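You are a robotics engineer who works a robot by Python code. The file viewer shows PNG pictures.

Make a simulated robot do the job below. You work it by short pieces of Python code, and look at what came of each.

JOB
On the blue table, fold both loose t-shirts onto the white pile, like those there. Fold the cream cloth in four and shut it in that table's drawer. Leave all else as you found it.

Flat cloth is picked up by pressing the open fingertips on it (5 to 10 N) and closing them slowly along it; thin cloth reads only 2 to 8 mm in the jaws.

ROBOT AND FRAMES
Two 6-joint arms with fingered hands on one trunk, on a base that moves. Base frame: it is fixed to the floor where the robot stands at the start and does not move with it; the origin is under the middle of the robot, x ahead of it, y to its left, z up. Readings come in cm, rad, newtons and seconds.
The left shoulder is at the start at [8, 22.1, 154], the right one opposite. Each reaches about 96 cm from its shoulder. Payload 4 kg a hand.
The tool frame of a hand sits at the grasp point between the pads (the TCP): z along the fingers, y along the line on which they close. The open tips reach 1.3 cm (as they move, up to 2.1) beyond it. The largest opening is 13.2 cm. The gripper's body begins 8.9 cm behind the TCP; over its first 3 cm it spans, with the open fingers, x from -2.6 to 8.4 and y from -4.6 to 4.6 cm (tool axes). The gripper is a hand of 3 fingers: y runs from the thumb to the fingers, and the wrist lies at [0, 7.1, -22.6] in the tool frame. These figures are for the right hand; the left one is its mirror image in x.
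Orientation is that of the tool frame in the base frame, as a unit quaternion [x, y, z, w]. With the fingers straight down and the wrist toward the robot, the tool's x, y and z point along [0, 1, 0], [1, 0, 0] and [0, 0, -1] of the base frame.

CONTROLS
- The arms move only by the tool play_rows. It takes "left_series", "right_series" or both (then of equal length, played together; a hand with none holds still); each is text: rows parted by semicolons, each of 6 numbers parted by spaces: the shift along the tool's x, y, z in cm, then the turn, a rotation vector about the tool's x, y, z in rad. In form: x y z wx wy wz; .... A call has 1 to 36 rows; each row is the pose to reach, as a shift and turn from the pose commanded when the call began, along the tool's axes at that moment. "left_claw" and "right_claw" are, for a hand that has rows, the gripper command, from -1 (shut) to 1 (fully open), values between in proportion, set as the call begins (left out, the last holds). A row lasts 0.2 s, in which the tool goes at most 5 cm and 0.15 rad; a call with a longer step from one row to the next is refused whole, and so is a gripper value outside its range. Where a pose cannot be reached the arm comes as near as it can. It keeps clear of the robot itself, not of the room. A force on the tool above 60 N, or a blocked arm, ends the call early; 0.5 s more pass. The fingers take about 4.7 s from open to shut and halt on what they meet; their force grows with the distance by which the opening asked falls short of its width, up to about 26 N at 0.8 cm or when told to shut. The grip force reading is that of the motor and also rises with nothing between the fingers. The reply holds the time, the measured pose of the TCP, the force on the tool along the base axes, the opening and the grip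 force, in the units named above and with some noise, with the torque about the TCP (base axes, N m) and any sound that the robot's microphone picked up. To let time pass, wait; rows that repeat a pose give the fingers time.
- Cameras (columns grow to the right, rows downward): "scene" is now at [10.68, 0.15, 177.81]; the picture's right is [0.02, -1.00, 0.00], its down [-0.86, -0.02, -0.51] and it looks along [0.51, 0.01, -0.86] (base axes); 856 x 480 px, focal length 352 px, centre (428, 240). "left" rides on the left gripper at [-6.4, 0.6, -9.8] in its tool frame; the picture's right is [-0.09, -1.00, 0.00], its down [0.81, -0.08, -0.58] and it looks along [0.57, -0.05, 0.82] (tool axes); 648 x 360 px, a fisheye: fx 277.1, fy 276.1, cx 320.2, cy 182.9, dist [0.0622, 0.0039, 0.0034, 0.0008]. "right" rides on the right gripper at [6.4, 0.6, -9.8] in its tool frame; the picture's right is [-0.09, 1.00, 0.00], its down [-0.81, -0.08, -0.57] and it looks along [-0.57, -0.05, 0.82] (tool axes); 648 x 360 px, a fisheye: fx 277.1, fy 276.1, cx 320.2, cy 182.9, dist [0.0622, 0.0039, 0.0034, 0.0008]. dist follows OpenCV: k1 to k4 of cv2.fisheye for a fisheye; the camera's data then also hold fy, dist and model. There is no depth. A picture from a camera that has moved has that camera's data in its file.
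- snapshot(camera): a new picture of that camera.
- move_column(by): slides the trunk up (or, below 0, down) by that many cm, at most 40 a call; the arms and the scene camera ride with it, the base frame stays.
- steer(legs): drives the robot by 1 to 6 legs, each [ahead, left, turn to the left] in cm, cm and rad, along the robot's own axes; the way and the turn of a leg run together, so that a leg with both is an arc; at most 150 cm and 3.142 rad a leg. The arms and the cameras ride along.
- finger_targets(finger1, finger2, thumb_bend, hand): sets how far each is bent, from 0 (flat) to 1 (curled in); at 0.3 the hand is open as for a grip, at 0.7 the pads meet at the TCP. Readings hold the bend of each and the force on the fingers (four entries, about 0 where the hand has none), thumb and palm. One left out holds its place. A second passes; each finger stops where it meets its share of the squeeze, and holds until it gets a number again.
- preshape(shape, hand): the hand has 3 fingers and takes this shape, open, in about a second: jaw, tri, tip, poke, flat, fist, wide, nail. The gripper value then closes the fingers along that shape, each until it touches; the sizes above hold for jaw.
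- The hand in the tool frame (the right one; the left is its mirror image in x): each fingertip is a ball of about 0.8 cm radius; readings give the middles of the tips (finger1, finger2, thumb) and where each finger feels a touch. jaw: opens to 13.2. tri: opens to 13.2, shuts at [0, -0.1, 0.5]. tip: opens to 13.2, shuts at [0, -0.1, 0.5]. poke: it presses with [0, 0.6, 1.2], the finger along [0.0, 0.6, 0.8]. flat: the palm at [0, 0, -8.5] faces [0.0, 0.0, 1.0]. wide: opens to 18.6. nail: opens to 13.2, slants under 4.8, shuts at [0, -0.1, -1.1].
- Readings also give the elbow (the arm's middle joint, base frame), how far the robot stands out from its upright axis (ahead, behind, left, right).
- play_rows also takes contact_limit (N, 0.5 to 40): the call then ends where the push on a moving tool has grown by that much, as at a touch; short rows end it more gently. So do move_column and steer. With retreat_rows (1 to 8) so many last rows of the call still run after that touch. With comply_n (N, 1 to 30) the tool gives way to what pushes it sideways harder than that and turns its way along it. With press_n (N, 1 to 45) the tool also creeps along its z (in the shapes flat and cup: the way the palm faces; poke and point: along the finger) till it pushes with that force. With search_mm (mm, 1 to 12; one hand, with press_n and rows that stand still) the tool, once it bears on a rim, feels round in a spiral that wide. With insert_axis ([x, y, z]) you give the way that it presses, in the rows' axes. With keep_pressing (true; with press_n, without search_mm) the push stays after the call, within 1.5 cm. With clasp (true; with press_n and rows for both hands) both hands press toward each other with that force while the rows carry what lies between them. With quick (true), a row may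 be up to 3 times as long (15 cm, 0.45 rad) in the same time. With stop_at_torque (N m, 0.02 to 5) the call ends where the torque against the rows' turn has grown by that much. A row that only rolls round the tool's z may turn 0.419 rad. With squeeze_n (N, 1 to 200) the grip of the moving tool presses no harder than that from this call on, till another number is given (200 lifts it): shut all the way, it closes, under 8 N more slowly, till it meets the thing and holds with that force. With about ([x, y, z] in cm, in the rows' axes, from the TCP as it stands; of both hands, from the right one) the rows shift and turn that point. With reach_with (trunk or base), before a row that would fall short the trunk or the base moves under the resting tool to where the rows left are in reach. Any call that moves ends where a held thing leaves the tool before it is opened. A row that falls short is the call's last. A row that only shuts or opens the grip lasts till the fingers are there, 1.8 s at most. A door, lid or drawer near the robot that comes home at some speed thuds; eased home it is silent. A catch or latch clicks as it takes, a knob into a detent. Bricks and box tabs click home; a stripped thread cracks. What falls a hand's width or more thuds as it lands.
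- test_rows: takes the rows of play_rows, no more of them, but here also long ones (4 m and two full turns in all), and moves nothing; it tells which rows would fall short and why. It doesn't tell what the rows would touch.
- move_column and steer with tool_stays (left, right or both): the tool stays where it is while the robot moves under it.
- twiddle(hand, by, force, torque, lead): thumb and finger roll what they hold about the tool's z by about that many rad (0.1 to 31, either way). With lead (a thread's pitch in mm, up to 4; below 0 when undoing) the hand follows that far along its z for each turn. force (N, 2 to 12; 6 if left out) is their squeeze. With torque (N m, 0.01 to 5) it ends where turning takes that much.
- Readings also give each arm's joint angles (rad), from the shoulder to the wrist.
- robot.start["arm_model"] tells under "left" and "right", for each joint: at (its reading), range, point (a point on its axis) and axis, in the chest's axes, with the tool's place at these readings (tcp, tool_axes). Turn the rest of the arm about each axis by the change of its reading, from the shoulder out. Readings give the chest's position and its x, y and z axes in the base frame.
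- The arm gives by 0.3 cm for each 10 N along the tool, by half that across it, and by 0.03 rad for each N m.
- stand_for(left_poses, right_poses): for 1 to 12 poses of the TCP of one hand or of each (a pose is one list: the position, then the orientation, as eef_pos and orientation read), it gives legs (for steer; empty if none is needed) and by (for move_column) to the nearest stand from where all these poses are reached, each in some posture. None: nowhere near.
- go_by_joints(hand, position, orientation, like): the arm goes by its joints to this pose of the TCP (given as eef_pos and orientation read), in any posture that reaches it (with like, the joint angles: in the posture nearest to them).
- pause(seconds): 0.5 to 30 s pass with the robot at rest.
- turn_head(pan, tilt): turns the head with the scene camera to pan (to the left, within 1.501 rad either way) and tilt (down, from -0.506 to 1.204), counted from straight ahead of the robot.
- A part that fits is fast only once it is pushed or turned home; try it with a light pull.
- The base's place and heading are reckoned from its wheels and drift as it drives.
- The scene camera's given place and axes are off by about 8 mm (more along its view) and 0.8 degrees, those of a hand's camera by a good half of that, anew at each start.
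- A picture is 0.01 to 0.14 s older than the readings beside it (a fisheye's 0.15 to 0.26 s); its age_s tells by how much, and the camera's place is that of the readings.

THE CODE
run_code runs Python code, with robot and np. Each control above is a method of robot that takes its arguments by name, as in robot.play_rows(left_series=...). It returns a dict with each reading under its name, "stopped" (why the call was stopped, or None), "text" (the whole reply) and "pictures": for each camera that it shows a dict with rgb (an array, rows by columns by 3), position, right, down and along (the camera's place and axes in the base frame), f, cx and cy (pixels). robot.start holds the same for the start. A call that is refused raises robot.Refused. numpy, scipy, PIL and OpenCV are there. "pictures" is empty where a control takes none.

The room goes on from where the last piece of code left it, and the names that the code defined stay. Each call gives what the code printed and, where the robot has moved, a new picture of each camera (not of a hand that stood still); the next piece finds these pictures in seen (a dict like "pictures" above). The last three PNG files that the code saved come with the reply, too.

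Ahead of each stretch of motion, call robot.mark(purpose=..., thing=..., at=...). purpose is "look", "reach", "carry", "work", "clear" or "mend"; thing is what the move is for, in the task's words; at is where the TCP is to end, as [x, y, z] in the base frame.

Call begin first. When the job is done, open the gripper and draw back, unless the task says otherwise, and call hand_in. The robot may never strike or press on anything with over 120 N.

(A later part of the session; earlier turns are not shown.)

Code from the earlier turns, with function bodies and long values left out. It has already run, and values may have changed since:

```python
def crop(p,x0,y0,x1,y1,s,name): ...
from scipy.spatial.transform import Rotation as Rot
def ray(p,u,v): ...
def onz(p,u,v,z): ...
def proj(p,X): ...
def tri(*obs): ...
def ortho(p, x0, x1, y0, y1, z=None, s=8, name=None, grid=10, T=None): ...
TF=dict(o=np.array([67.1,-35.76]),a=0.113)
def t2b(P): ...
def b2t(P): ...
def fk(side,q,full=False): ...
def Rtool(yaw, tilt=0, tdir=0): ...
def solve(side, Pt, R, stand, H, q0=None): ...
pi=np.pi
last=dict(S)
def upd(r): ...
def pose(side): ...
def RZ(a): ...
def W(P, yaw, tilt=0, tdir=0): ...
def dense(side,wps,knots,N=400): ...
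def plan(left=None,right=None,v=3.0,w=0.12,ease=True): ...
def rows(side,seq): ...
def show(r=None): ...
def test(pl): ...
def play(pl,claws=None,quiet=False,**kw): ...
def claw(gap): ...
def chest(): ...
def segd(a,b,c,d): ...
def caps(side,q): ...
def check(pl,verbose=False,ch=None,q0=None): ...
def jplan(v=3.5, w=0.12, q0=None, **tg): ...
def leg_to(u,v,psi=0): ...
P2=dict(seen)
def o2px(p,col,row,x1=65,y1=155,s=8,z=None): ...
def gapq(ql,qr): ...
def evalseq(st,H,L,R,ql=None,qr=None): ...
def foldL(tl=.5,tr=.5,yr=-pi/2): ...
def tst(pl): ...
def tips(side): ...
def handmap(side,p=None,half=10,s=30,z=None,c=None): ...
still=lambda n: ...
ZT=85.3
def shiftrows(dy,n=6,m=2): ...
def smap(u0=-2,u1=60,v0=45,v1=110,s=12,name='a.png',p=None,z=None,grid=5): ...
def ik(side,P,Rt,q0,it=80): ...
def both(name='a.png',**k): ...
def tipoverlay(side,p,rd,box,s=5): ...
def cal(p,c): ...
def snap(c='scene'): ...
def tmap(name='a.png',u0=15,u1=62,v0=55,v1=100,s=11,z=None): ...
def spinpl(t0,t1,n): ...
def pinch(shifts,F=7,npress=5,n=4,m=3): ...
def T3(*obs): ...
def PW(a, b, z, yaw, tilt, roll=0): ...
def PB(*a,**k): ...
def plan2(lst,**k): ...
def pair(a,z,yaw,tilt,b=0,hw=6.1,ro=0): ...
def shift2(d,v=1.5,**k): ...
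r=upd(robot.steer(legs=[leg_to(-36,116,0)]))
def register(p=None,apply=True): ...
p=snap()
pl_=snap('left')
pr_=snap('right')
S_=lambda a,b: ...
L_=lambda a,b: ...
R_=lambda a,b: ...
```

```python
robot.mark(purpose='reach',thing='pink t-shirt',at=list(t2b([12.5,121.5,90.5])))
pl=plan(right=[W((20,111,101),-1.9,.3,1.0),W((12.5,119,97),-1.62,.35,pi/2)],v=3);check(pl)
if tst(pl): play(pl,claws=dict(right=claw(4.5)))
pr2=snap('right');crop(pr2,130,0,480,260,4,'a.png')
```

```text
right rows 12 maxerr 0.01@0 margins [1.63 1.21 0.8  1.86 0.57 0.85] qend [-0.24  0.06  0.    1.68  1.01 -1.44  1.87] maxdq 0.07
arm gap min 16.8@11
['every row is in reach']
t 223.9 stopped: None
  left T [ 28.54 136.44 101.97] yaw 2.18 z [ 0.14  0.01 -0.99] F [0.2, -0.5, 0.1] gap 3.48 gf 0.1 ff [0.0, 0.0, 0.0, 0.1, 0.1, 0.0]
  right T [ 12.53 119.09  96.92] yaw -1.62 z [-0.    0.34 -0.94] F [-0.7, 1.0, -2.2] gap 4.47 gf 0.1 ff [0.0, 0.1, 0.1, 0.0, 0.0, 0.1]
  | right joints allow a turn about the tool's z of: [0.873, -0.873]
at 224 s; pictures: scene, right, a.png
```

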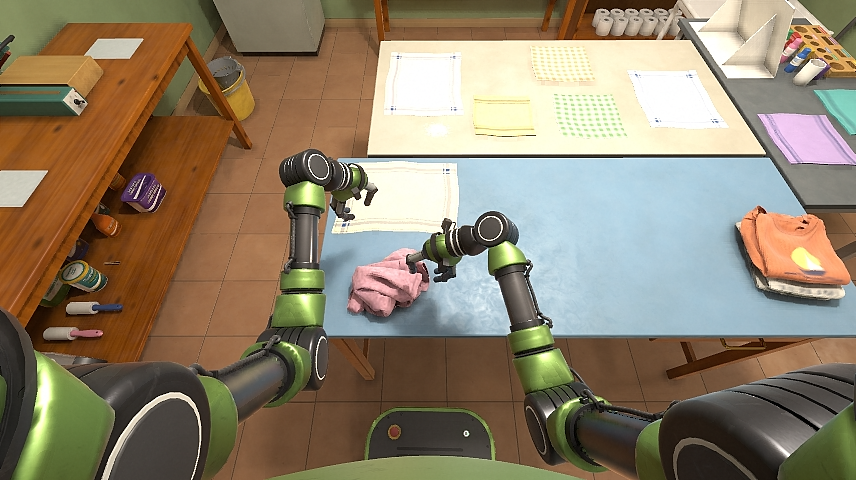

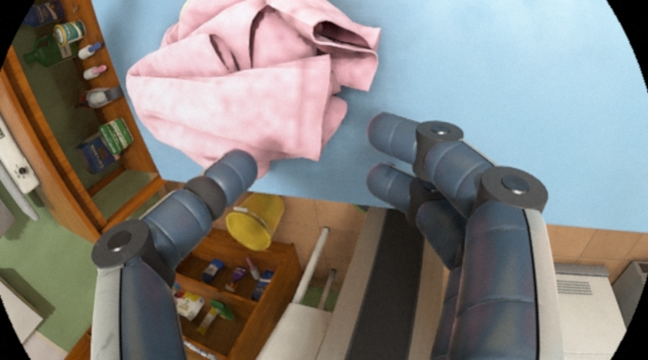

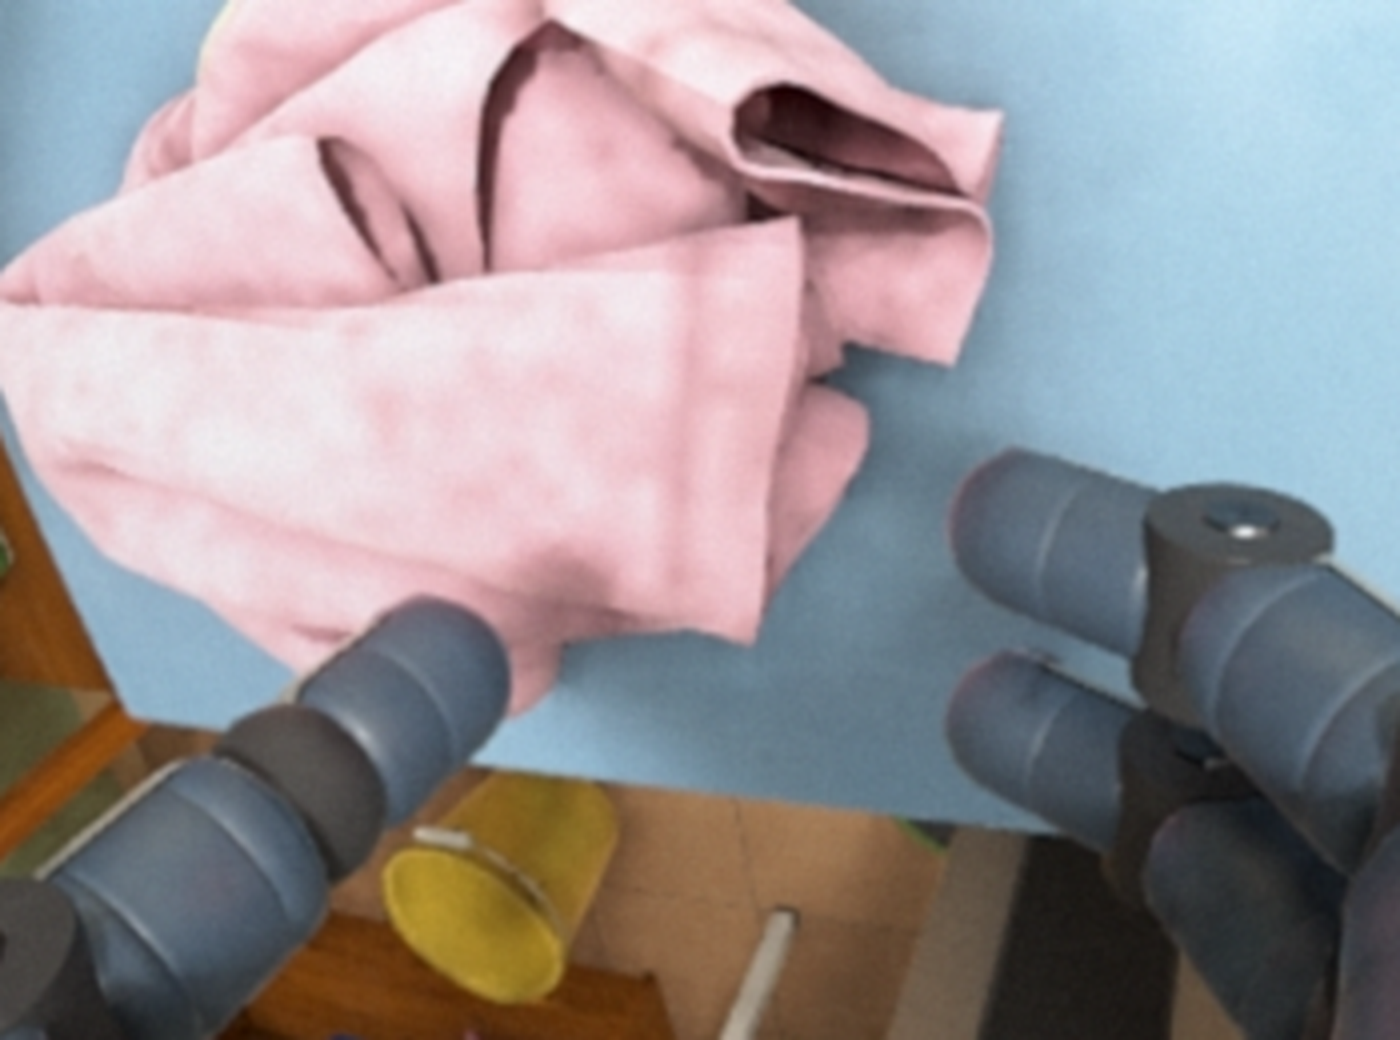

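```python
Q_=lambda a,b:(pr2,130+a/4-.5,b/4-.5)
print('corner',T3(S_(868,395),Q_(800,217)),T3(Q_(800,217),R_(690,490)))
print('other end',T3(S_(790,640),Q_(752,643)),T3(Q_(752,643),R_(845,670)))
print('sleeve low',T3(S_(915,555),Q_(955,365)),'sleeve bend',T3(S_(938,420),Q_(990,215)),'sleeve top',T3(S_(885,275),Q_(735,140)))
```

```text
corner (array([ 15.69, 119.98,  89.51]), array([0.29, 0.29])) (array([ 15.95, 119.53,  91.16]), array([0.2, 0.2]))
other end (array([  8.5 , 121.8 ,  90.14]), array([0.16, 0.16])) (array([  8.89, 121.68,  90.72]), array([0.02, 0.02]))
sleeve low (array([ 12.35, 118.64,  86.29]), array([0.14, 0.14])) sleeve bend (array([ 15.45, 117.77,  88.03]), array([0.11, 0.11])) sleeve top (array([ 17.31, 119.4 ,  93.31]), array([0.2, 0.2]))
at 224 s; pictures: none, as the robot has not moved
```

```python
pl=plan(right=[W((12.6,118.8,92.5),-1.45,.6,pi/2),W((12.7,119.8,90.6),-1.42,.68,pi/2),W((12.9,122.2,90.5),-1.42,.68,pi/2)],v=1.3,w=.08);check(pl)
if tst(pl):
    play(pl,claws=dict(right=claw(3.6)));print(b2t(tips('right')))
    crop(snap('right'),130,0,480,260,3,'a.png')
    r=upd(robot.play_rows(right_series=still(3),right_claw=-1));show(r)
```

```text
right rows 10 maxerr 0.02@7 margins [1.64 1.21 0.92 1.47 0.48 1.19] qend [-0.18  0.14  0.    1.22  1.39 -1.47  1.28] maxdq 0.10
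arm gap min 17.3@0
['every row is in reach']
t 226.3 stopped: None
  left T [ 28.54 136.43 101.96] yaw 2.18 z [ 0.14  0.01 -0.99] F [0.2, -0.4, 0.0] gap 3.48 gf 0.1 ff [0.1, 0.1, 0.0, 0.0, 0.1, 0.0]
  right T [ 13.   122.18  90.52] yaw -1.37 z [ 0.    0.63 -0.77] F [-0.5, 1.2, -2.5] gap 3.59 gf 0.0 ff [0.0, 0.1, 0.0, 0.1, 0.0, 0.1]
  | right joints allow a turn about the tool's z of: [1.396, -4.538]
[[ 14.55 120.61  88.64]
 [ 12.23 120.35  88.35]
 [ 12.55 124.47  91.95]]
t 228.9 stopped: None
  left T [ 28.54 136.44 101.97] yaw 2.18 z [ 0.14  0.01 -0.99] F [0.3, -0.5, 0.0] gap 3.48 gf 0.1 ff [0.0, 0.0, 0.1, 0.0, 0.1, 0.0]
  right T [ 13.   122.2   90.53] yaw -1.37 z [ 0.    0.63 -0.77] F [-0.5, 1.2, -2.1] gap 0.0 gf 25.8 ff [0.0, 0.0, 0.1, 0.0, 0.0, 0.1]
  | left_mean force: [0.21, -0.48, 0.08] | right_mean force: [-0.34, 0.98, -2.29] | right joints allow a turn about the tool's z of: [1.396, -4.538]
at 229 s; pictures: scene, right, a.png
```

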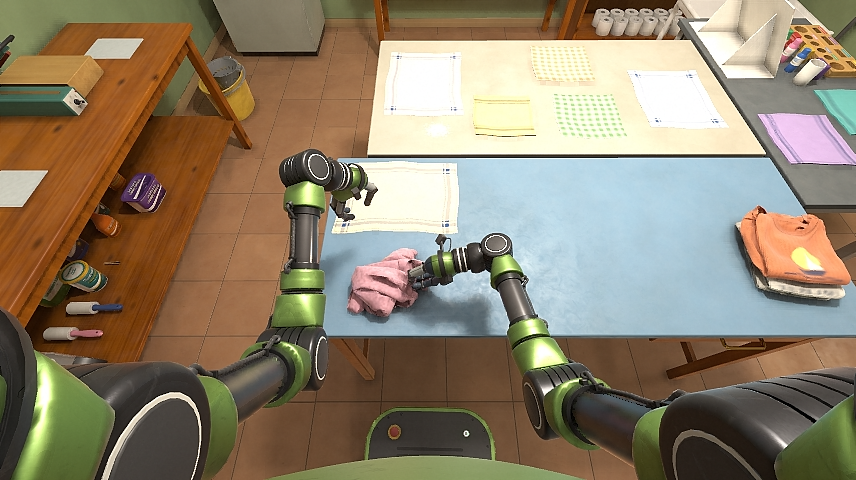

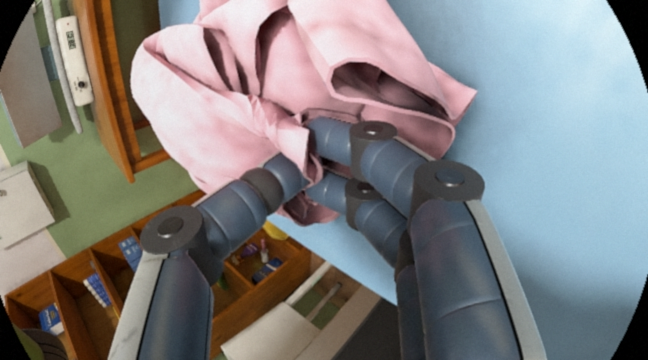

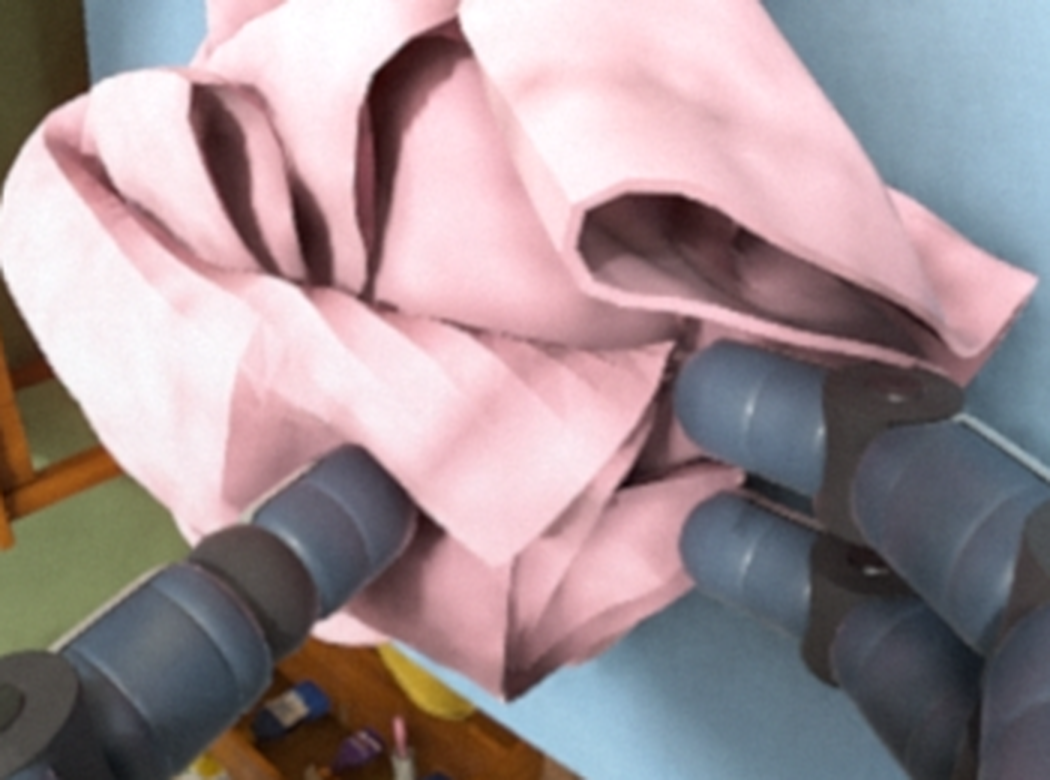

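```python
robot.mark(purpose='carry',thing='pink t-shirt',at=list(t2b([15,100,125])))
pl=plan(left=[W((27,138,104),2.1,.15,0),W((24,140,108),1.9,.3,0)],right=[W((13,120,100),-1.5,.7,1.4),W((15,108,118),-1.57,.8,1.0)],v=2.5,w=.08);check(pl)
if tst(pl): play(pl)
```

```text
left rows 15 maxerr 0.01@5 margins [1.69 1.34 0.65 2.13 0.38 0.87] qend [ 0.18  0.18  0.    1.92  0.73 -1.63  1.87] maxdq 0.03
right rows 15 maxerr 0.01@14 margins [1.69 1.13 0.43 1.42 0.36 1.25] qend [ 0.18  0.03  0.    2.13  1.45 -1.65  1.75] maxdq 0.11
arm gap min 17.0@2
['every row is in reach']
t 232.4 stopped: None
  left T [ 24.   140.01 107.96] yaw 1.89 z [ 0.29  0.   -0.96] F [-0.5, -1.2, 0.1] gap 3.48 gf 0.0 ff [0.0, 0.0, 0.1, 0.0, 0.0, 0.1]
  right T [ 15.03 108.1  117.99] yaw -1.39 z [ 0.38  0.6  -0.7 ] F [-1.7, -1.0, -3.2] gap 0.0 gf 26.3 ff [0.1, 0.0, 0.0, 0.1, 0.1, 0.0]
  | left joints allow a turn about the tool's z of: [0.524, -1.047] | right joints allow a turn about the tool's z of: [1.222, -0.524]
at 233 s; pictures: scene, right, left
```

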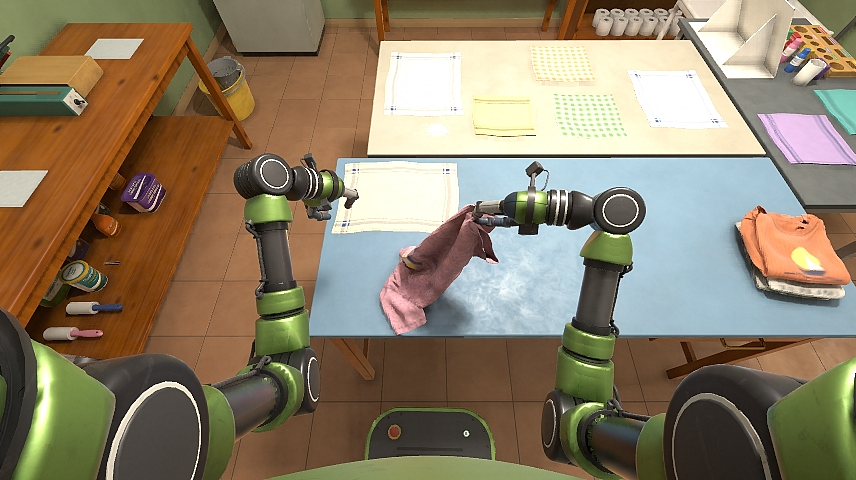

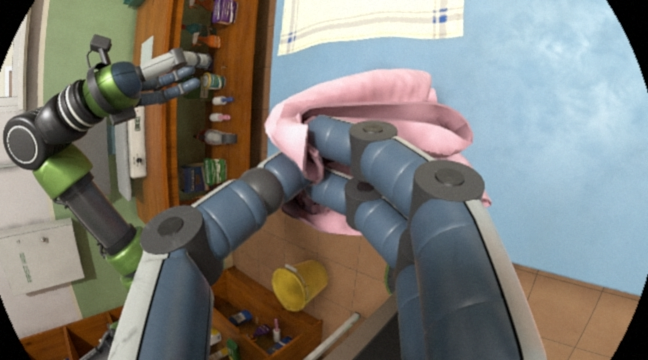

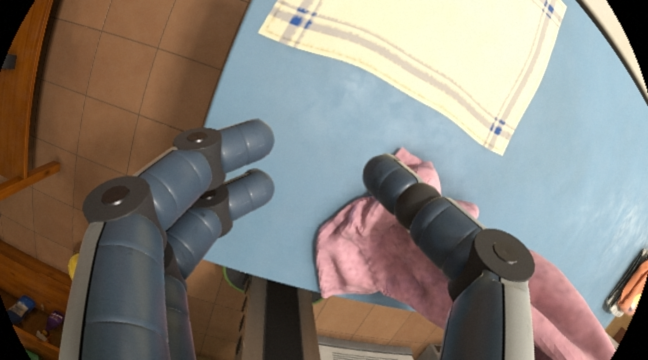

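```python
pl=plan(left=[W((20,143,110),1.75,.5,-.5)],right=[W((20,112,137),-1.57,1.15,.85)],v=2.5,w=.08);check(pl)
if tst(pl):
    play(pl,quiet=True)
    upd(robot.move_column(by=7))
    r=upd(robot.steer(legs=[leg_to(-36,78,0)]));show(r)
    upd(robot.pause(seconds=1))
    p=snap();register(p);crop(p,340,120,560,340,5,'a.png')
```

```text
left rows 11 maxerr 0.01@9 margins [1.46 1.25 0.57 1.77 0.26 1.15] qend [ 0.41  0.1   0.    1.99  1.1  -1.75  1.63] maxdq 0.04
right rows 11 maxerr 0.02@9 margins [1.69 1.19 0.3  1.35 0.37 1.14] qend [ 0.09  0.26  0.    2.27  1.51 -1.37  1.87] maxdq 0.03
arm gap min 25.0@0
['every row is in reach']
t 241.4 stopped: None
  left T [ 17.82 102.68 117.08] yaw 1.71 z [ 0.43 -0.22 -0.88] F [-0.4, -1.0, 0.9] gap 3.48 gf 0.2 ff [0.0, 0.1, 0.1, 0.0, 0.0, 0.0]
  right T [ 18.39  71.61 144.08] yaw -1.14 z [ 0.6   0.69 -0.41] F [-1.7, -1.2, -3.2] gap 0.0 gf 26.0 ff [0.0, 0.1, 0.0, 0.0, 0.0, 0.1]
reg [-0.1418, -0.5784, -0.001] n 176 27 res 0.19
reg [-0.015, -0.0113, 0.0] n 176 30 res 0.13
at 243 s; pictures: scene, right, left, a.png
```

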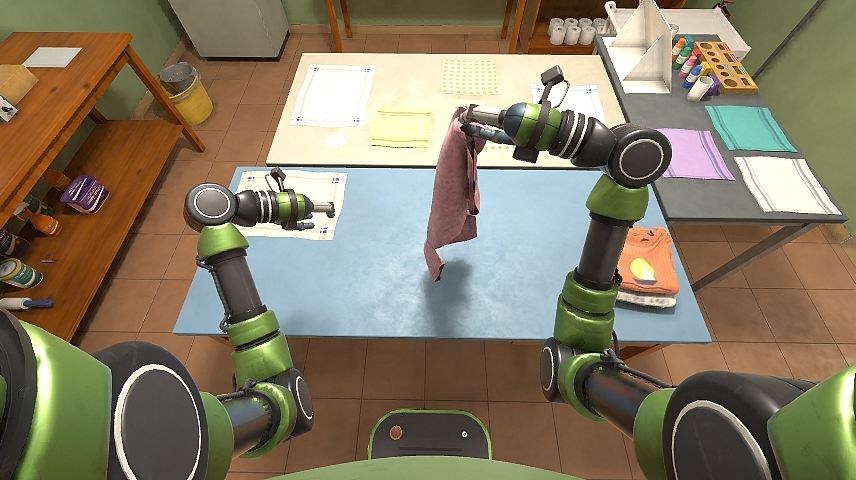

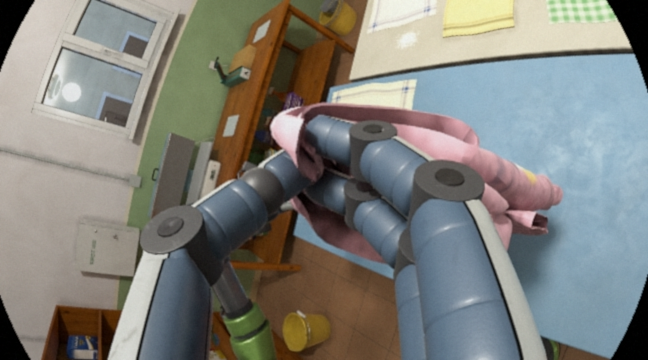

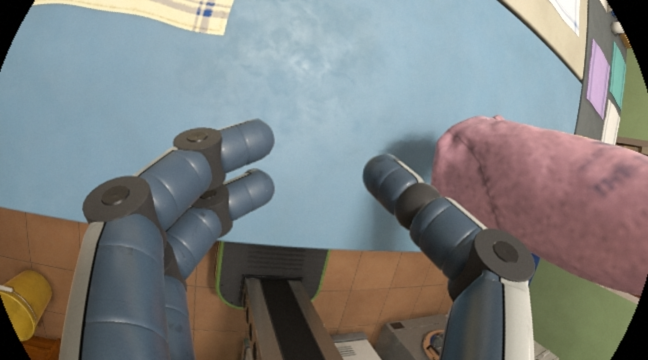

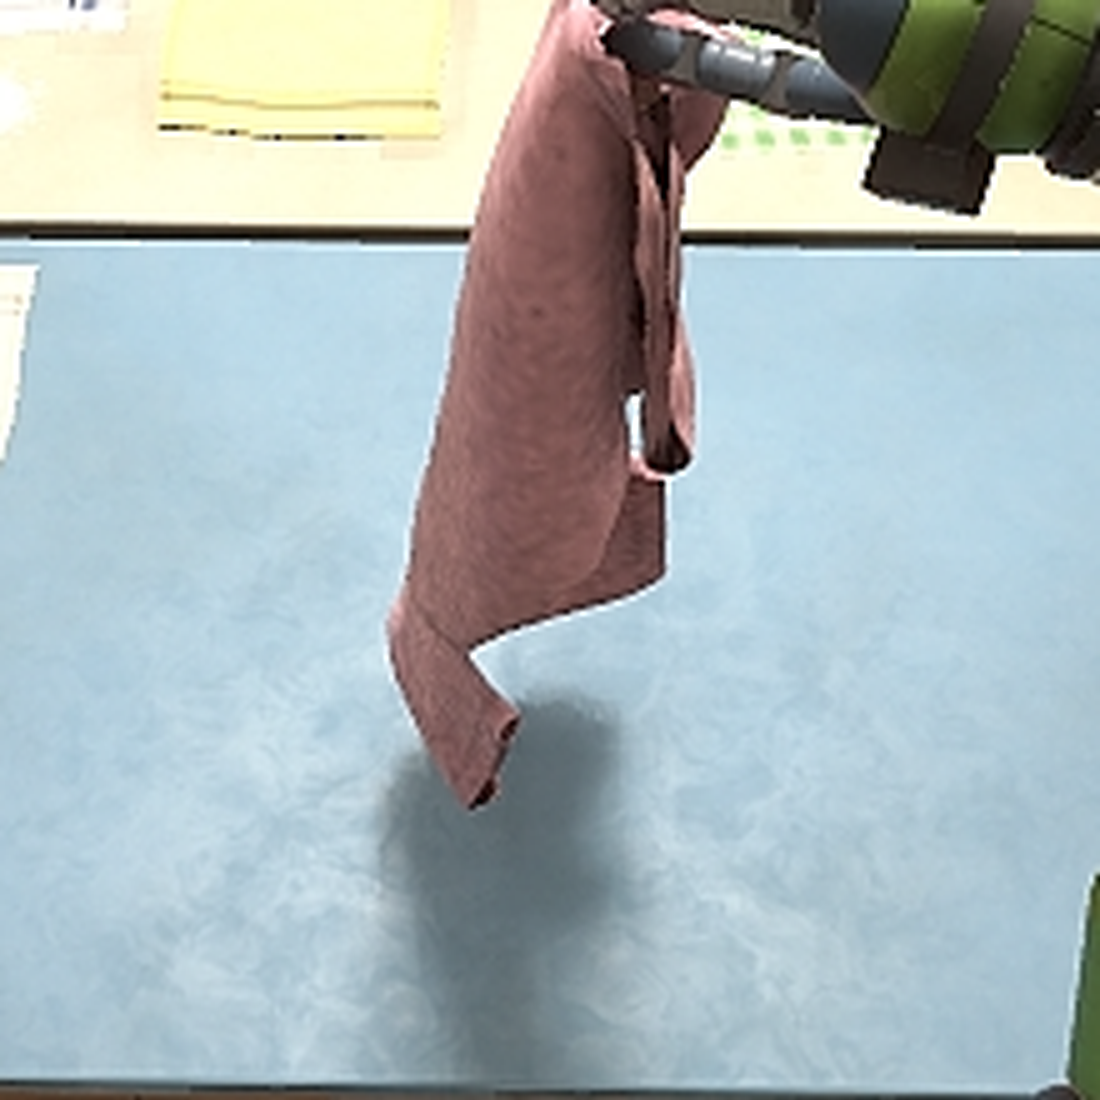

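```python
p=snap();pr_=snap('right');pl_=snap('left')
crop(p,410,95,510,290,6,'a.png');crop(pr_,420,100,590,280,6,'b.png');crop(pl_,420,90,648,320,4,'c.png')
for nm,(u,v) in dict(cornerB=(473,235),cuff=(435,281),sl2=(474,214)).items():
    print(nm)
    for z in (90,95,100,105,110,115,120):
        X=onz(p,u,v,z);print('  ',z,b2t(X),round(np.linalg.norm(X-pose('right')[0]),1),proj(pr_,X)[0],proj(pl_,X)[0])
```

```text
cornerB
   90 [30.18 64.93 90.  ] 55.8 [567.98 183.22] [468.25 117.21]
   95 [27.13 65.64 95.  ] 50.3 [561.9 193.8] [483.28 133.65]
   100 [ 24.09  66.34 100.  ] 44.8 [554.38 206.39] [500.43 153.34]
   105 [ 21.04  67.04 105.  ] 39.5 [544.9  221.54] [519.86 176.98]
   110 [ 17.99  67.74 110.  ] 34.4 [532.69 240.  ] [541.62 205.33]
   115 [ 14.94  68.44 115.  ] 29.6 [516.57 262.76] [565.51 239.04]
   120 [ 11.89  69.15 120.  ] 25.2 [494.81 291.  ] [591.   278.56]
cuff
   90 [14.78 76.44 90.  ] 54.4 [497.68 249.95] [405.53 185.59]
   95 [12.57 76.51 95.  ] 49.6 [488.88 260.95] [420.19 206.09]
   100 [ 10.36  76.59 100.  ] 45.0 [478.35 273.65] [437.01 230.26]
   105 [  8.15  76.67 105.  ] 40.7 [465.62 288.37] [456.11 258.62]
   110 [  5.94  76.74 110.  ] 36.6 [450.06 305.51] [477.47 291.56]
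   115 [  3.73  76.82 115.  ] 32.9 [430.86 325.45] [500.8  329.13]
   120 [  1.52  76.89 120.  ] 29.8 [407.02 348.54] [525.56 370.98]
sl2
   90 [37.96 64.23 90.  ] 58.0 [575.05 144.68] [477.61  80.74]
   95 [34.49 64.97 95.  ] 52.1 [569.91 153.91] [493.13  95.67]
   100 [ 31.01  65.71 100.  ] 46.3 [563.56 164.98] [510.98 113.79]
   105 [ 27.54  66.45 105.  ] 40.5 [555.52 178.46] [531.42 135.92]
   110 [ 24.07  67.19 110.  ] 34.9 [545.09 195.13] [554.59 163.  ]
   115 [ 20.6   67.93 115.  ] 29.5 [531.18 216.11] [580.37 196.02]
   120 [ 17.13  68.67 120.  ] 24.4 [512.02 242.95] [608.24 235.76]
at 247 s; pictures: a.png, b.png, c.png
```

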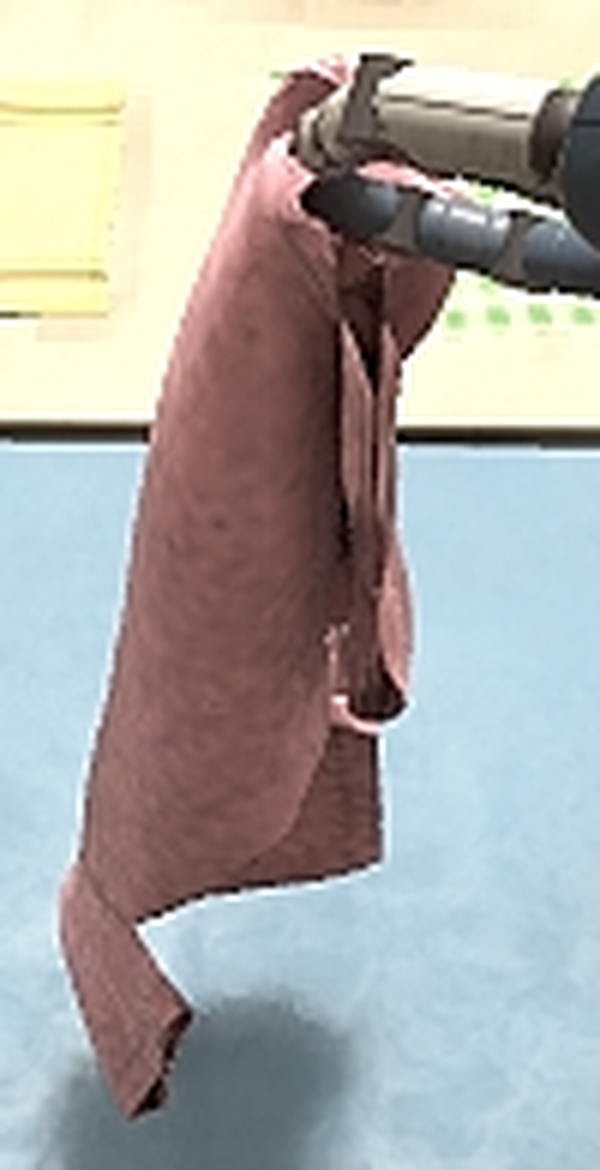

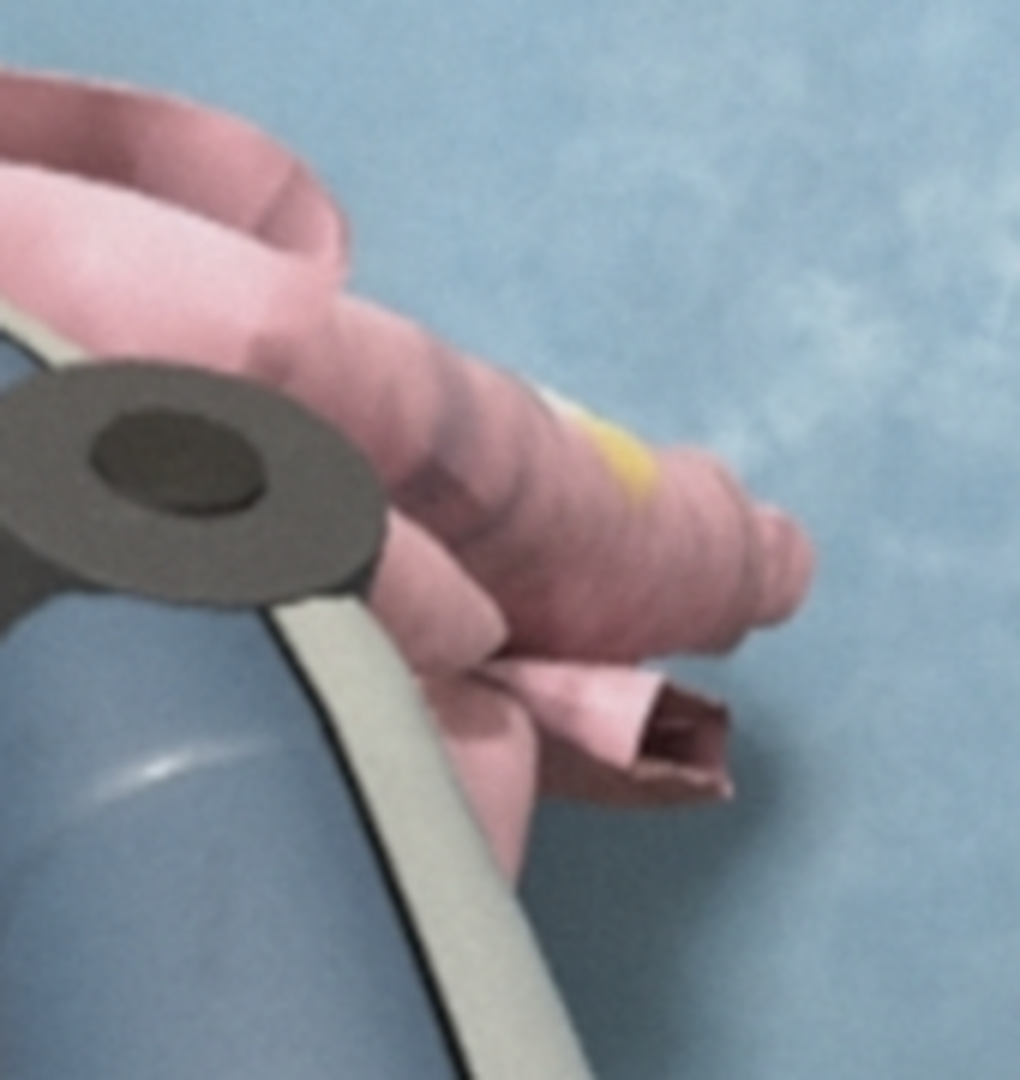

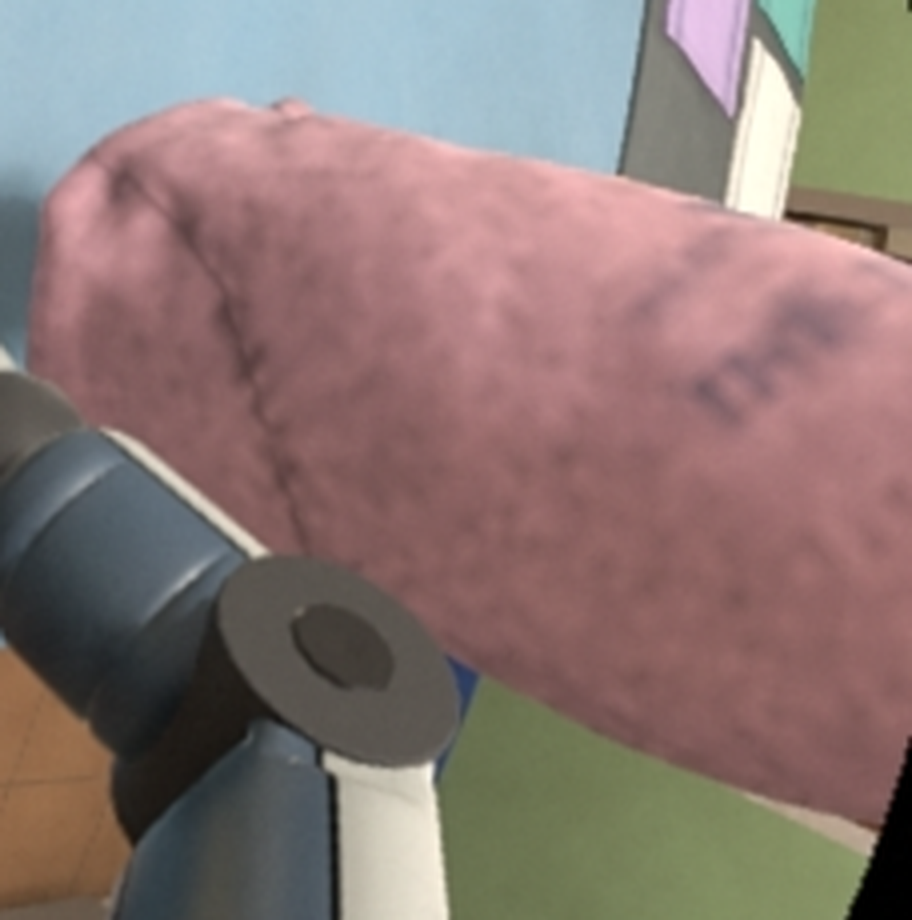

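```python
print('B',T3((p,410+375/6-.5,95+722/6-.5),(pr_,420+725/6,100+785/6)))
print('B2',T3((p,410+405/6-.5,95+690/6-.5),(pr_,420+725/6,100+715/6)))
print('collar',T3((p,410+380/6-.5,95+860/6-.5),(pr_,420+800/6,100+600/6)))
show()
pR,RR=pose('right')
for ang,dv,du in ((-.8,-6,0),(-1.2,-10,0),(-1.5,-14,0),(-1.5,-10,4),(-1.9,-20,2)):
    tg=(pR+RZ(TF['a'])@[du,dv,0],RZ(ang)@RR)
    pl=plan(right=[tg],w=.1);print(ang,dv,du);check(pl)
```

```text
B (array([ 19.48,  67.48, 115.64]), array([1.1, 1.1]))
B2 (array([ 20.48,  67.02, 116.66]), array([0.46, 0.46]))
collar (array([25.35, 66.43, 96.8 ]), array([0.5, 0.5]))
t 242.6 stopped: None
  left T [ 17.91 103.42 117.05] yaw 1.71 z [ 0.43 -0.22 -0.88] F [-0.4, -0.9, 0.7] gap 3.48 gf 0.0 ff [0.0, 0.1, 0.0, 0.0, 0.0, 0.0]
  right T [ 18.5   72.38 144.08] yaw -1.14 z [ 0.6   0.69 -0.41] F [-2.3, -0.8, -4.1] gap 0.0 gf 26.6 ff [0.1, 0.0, 0.1, 0.0, 0.1, 0.0]
  | left_mean force: [-0.34, -0.86, 0.7] | right_mean force: [-2.35, -0.86, -3.77]
-0.8 -6 0
right rows 11 maxerr 1.56@10 margins [1.67 1.18 0.   1.39 0.67 0.71] qend [-0.19  0.02  0.    2.57  0.39 -0.95  2.29] maxdq 0.15
arm gap min 31.0@0
-1.2 -10 0
right rows 15 maxerr 2.05@10 margins [1.47 1.17 0.   1.39 0.67 0.34] qend [-0.4   0.05  0.    2.57 -0.36 -0.94  2.66] maxdq 0.18
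arm gap min 29.3@14
-1.5 -14 0
right rows 18 maxerr 2.37@10 margins [1.41 1.16 0.   1.39 0.67 0.14] qend [-0.46  0.11  0.    2.49 -0.78 -1.02  2.86] maxdq 0.18
arm gap min 28.0@17
-1.5 -10 4
right rows 18 maxerr 0.01@8 margins [1.36 1.23 0.03 1.4  0.67 0.07] qend [-0.51  0.22  0.    2.32 -0.86 -1.01  2.93] maxdq 0.18
arm gap min 26.7@17
-1.9 -20 2
right rows 22 maxerr 1.16@10 margins [1.46 1.18 0.   1.39 0.67 0.  ] qend [-0.4   0.26  0.    2.26 -1.16 -1.14  3.  ] maxdq 0.17
arm gap min 29.1@21
at 247 s; pictures: none, as the robot has not moved
```

```python
def Raim(az,pitch,roll=0,side='left'):
    # z toward azimuth az, pitch down; y horizontal to the hand's outer side, then rolled about z
    z=np.array([np.cos(az)*np.cos(pitch),np.sin(az)*np.cos(pitch),-np.sin(pitch)])
    y=np.array([-np.sin(az),np.cos(az),0])*(1 if side=='left' else -1)
    return np.stack([np.cross(y,z),y,z],1)@Rot.from_rotvec([0,0,roll]).as_matrix()
def WR(P,R): return (t2b(np.array(P,float)),RZ(TF['a'])@R)
robot.mark(purpose='reach',thing='pink t-shirt',at=list(t2b([18,61,116])))
pl=plan(left=[WR((4,88,119),Raim(-.3,.75)),WR((3,68,121),Raim(-.35,.35))],right=[(pR+RZ(TF['a'])@[3.5,-4,0],RZ(-.75)@RR),(pR+RZ(TF['a'])@[5,-9,0],RZ(-1.5)@RR)],v=2.5,w=.075)
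check(pl)
if tst(pl): play(pl,claws=dict(left=claw(7)))
p=snap();crop(p,410,80,560,300,5,'a.png')
```

```text
left rows 23 maxerr 0.02@0 margins [0.96 0.61 0.07 1.77 0.25 1.39] qend [-0.91 -0.4   0.    2.28  0.29 -0.6   1.51] maxdq 0.10
right rows 23 maxerr 0.02@22 margins [1.35 1.26 0.08 1.39 0.66 0.05] qend [-0.52  0.25  0.    2.28 -0.88 -1.    2.95] maxdq 0.14
arm gap min -0.1@22
['every row is in reach']
t 251.9 stopped: stopped in row 22 (left hand): the arm was blocked (arm near the other arm); the commanded pose is now the measured one
  left T [  2.73  71.99 120.52] yaw 1.23 z [ 0.86 -0.3  -0.41] F [-1.6, -2.6, 0.5] gap 6.97 gf 0.0 ff [0.0, 0.0, 0.0, 0.0, 0.0, 0.0]
  right T [ 23.29  64.37 144.11] yaw -2.50 z [ 0.8  -0.44 -0.41] F [-2.4, -3.7, 0.2] gap 0.0 gf 25.9 ff [0.1, 0.0, 0.0, 0.0, 0.0, 0.2]
  | left joints allow a turn about the tool's z of: [0.524, -0.524] | right joints allow a turn about the tool's z of: [0.0, -1.571] | stops so far: 1 | stopped in row 22 (left hand): the arm was blocked (arm near the other arm); the commanded pose is now the measured one
at 252 s; pictures: scene, right, left, a.png
```

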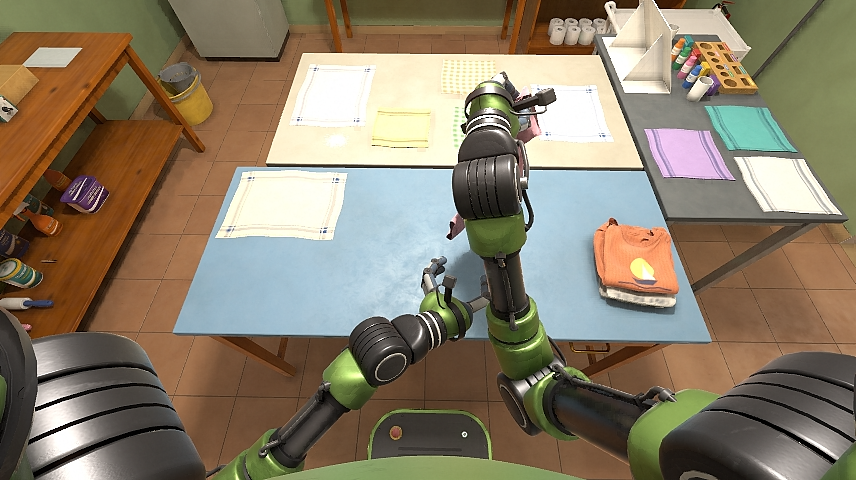

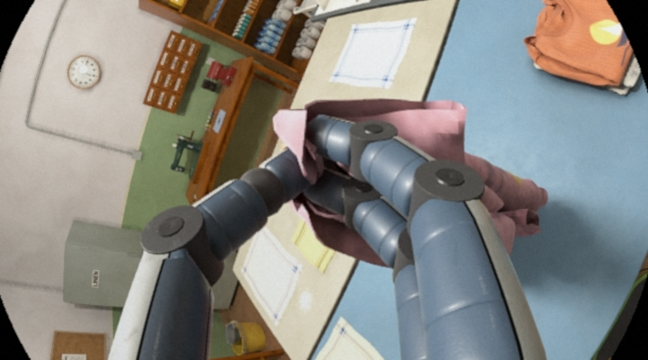

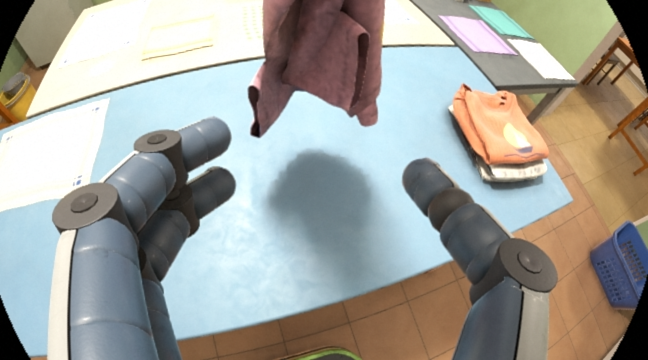

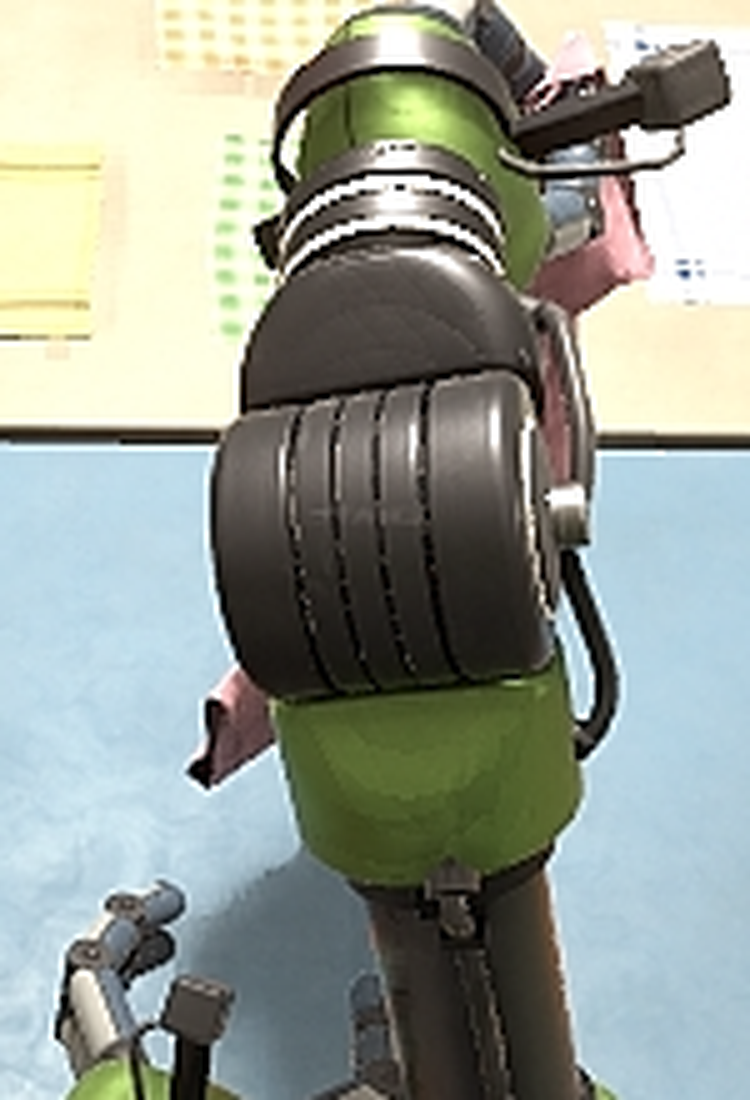

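```python
pl_=snap('left');pr_=snap('right');p=snap()
print(b2t(pl_['position']),proj(pl_,t2b([[18.5,62,116],[18.5,62,110],[18.5,62,100],[23,64,90]])))
crop(pl_,230,0,410,150,6,'a.png');crop(pr_,420,80,590,280,5,'b.png')
print('low cuff',T3((p,410+205/5-.5,80+785/5-.5),(pl_,256,137)))
```

```text
[ -2.84  74.42 130.1 ] [[365.44  44.68]
 [354.58  90.48]
 [341.41 145.  ]
 [313.77 162.39]]
low cuff (array([24.88, 72.73, 97.51]), array([0.43, 0.43]))
at 256 s; pictures: a.png, b.png
```

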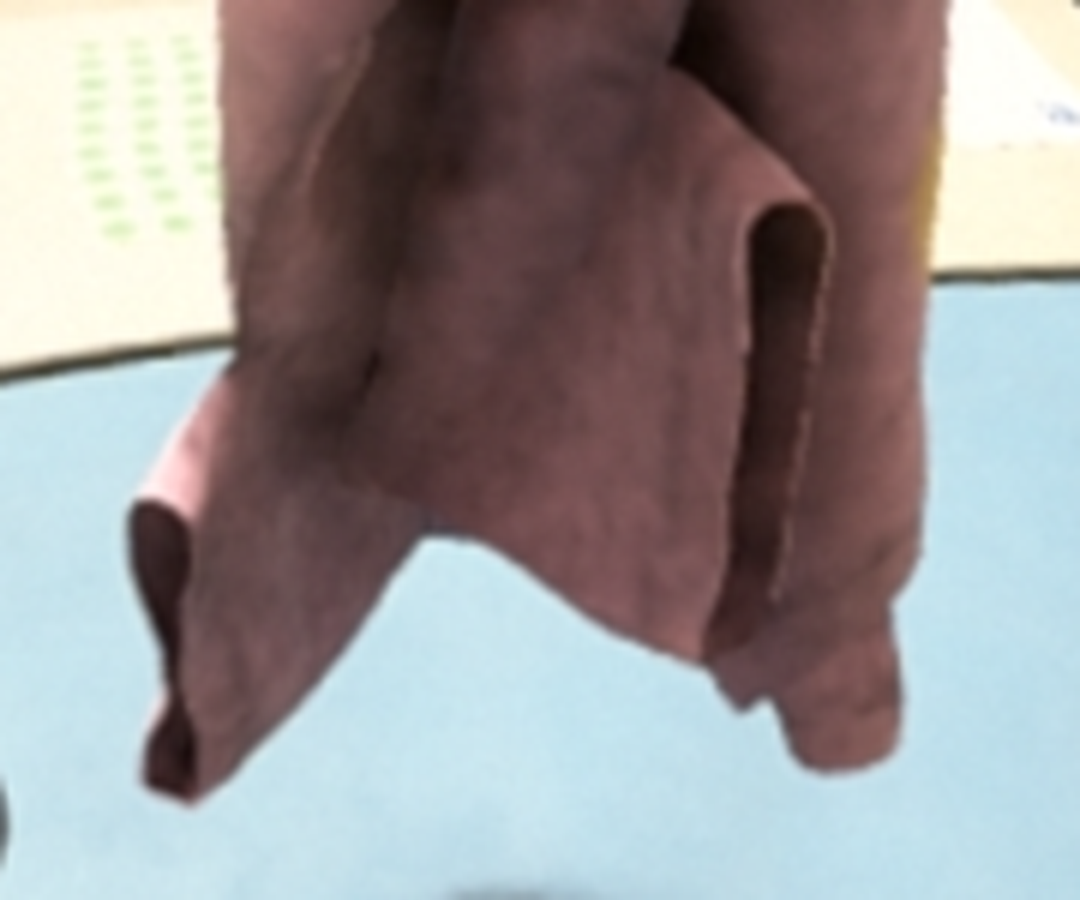

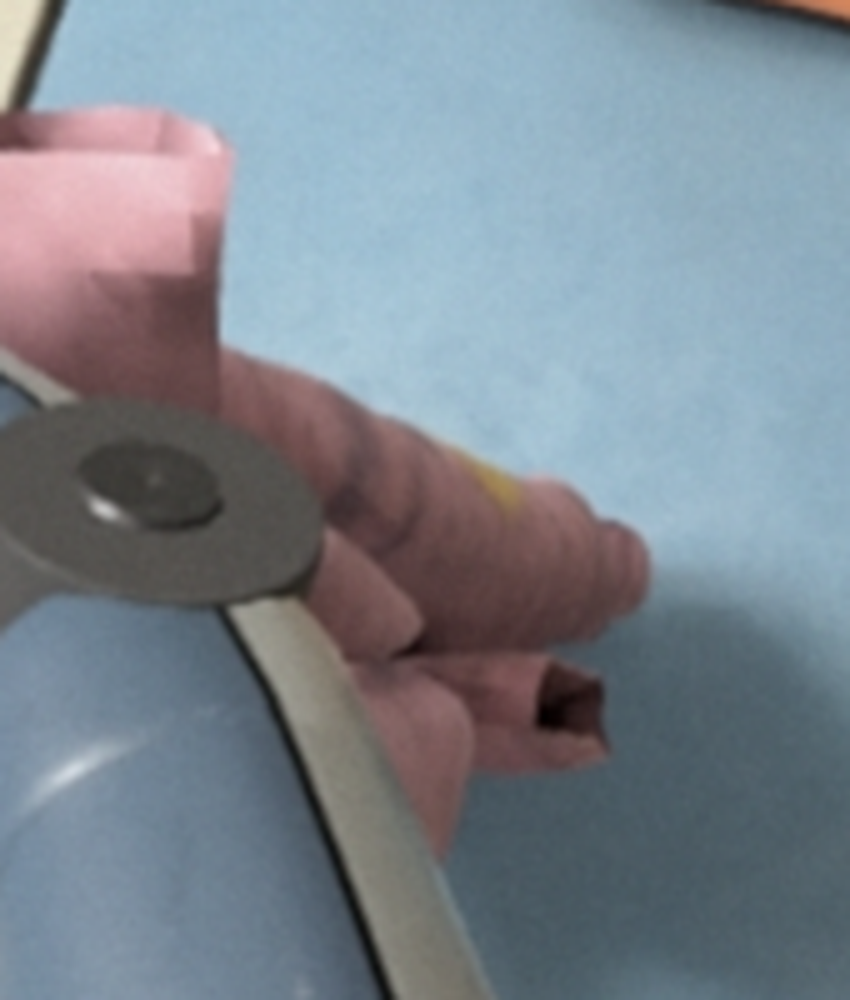

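```python
robot.mark(purpose='carry',thing='pink t-shirt',at=list(t2b([50,76,90])))
pl=plan(left=[WR((4,90,119),Raim(-.3,.7)),W((16,108,115),1.75,.5,-.5)],v=3.5,w=.11);check(pl)
if tst(pl): play(pl,claws=dict(left=claw(4)),quiet=True)
pR,RR=pose('right')
Rt=RZ(-TF['a'])@RZ(.7)@RR
Rt2=Rot.from_rotvec(np.cross(Rt[:,2],[0,0,-1])/np.linalg.norm(np.cross(Rt[:,2],[0,0,-1]))*.3).as_matrix()@Rt
pl=plan(right=[WR((9,75,138),Rt2)],v=2,w=.07);check(pl)
if tst(pl): play(pl)
p=snap();crop(p,370,100,520,340,4,'a.png')
```

```text
left rows 14 maxerr 0.02@0 margins [1.14 0.59 0.08 1.72 0.17 1.49] qend [ 0.54  0.09  0.    1.93  1.14 -1.84  1.51] maxdq 0.18
arm gap min 5.0@0
['every row is in reach']
right rows 13 maxerr 7.20@12 margins [1.34 1.09 0.   2.22 0.78 0.18] qend [-0.53 -0.06  0.    2.57  0.12 -1.23  2.56] maxdq 0.08
arm gap min 26.4@12
['right hand would fall short: row 6, 7, 8, 9, 10, 11, 12, 13 (row 6: joint 3 at its end (1 is at the shoulder); short by 0.6 cm and 0.017 rad; no clear posture reaches the last pose from here; it does with the base -10.0 cm ahead and 0.0 to the left; it does with the tool turned by [0.157, -0.506, -0.017] rad about the base axes; with reach_with the robot looks for a place from which the rows are in reach)']
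at 259 s; pictures: scene, left, a.png
```

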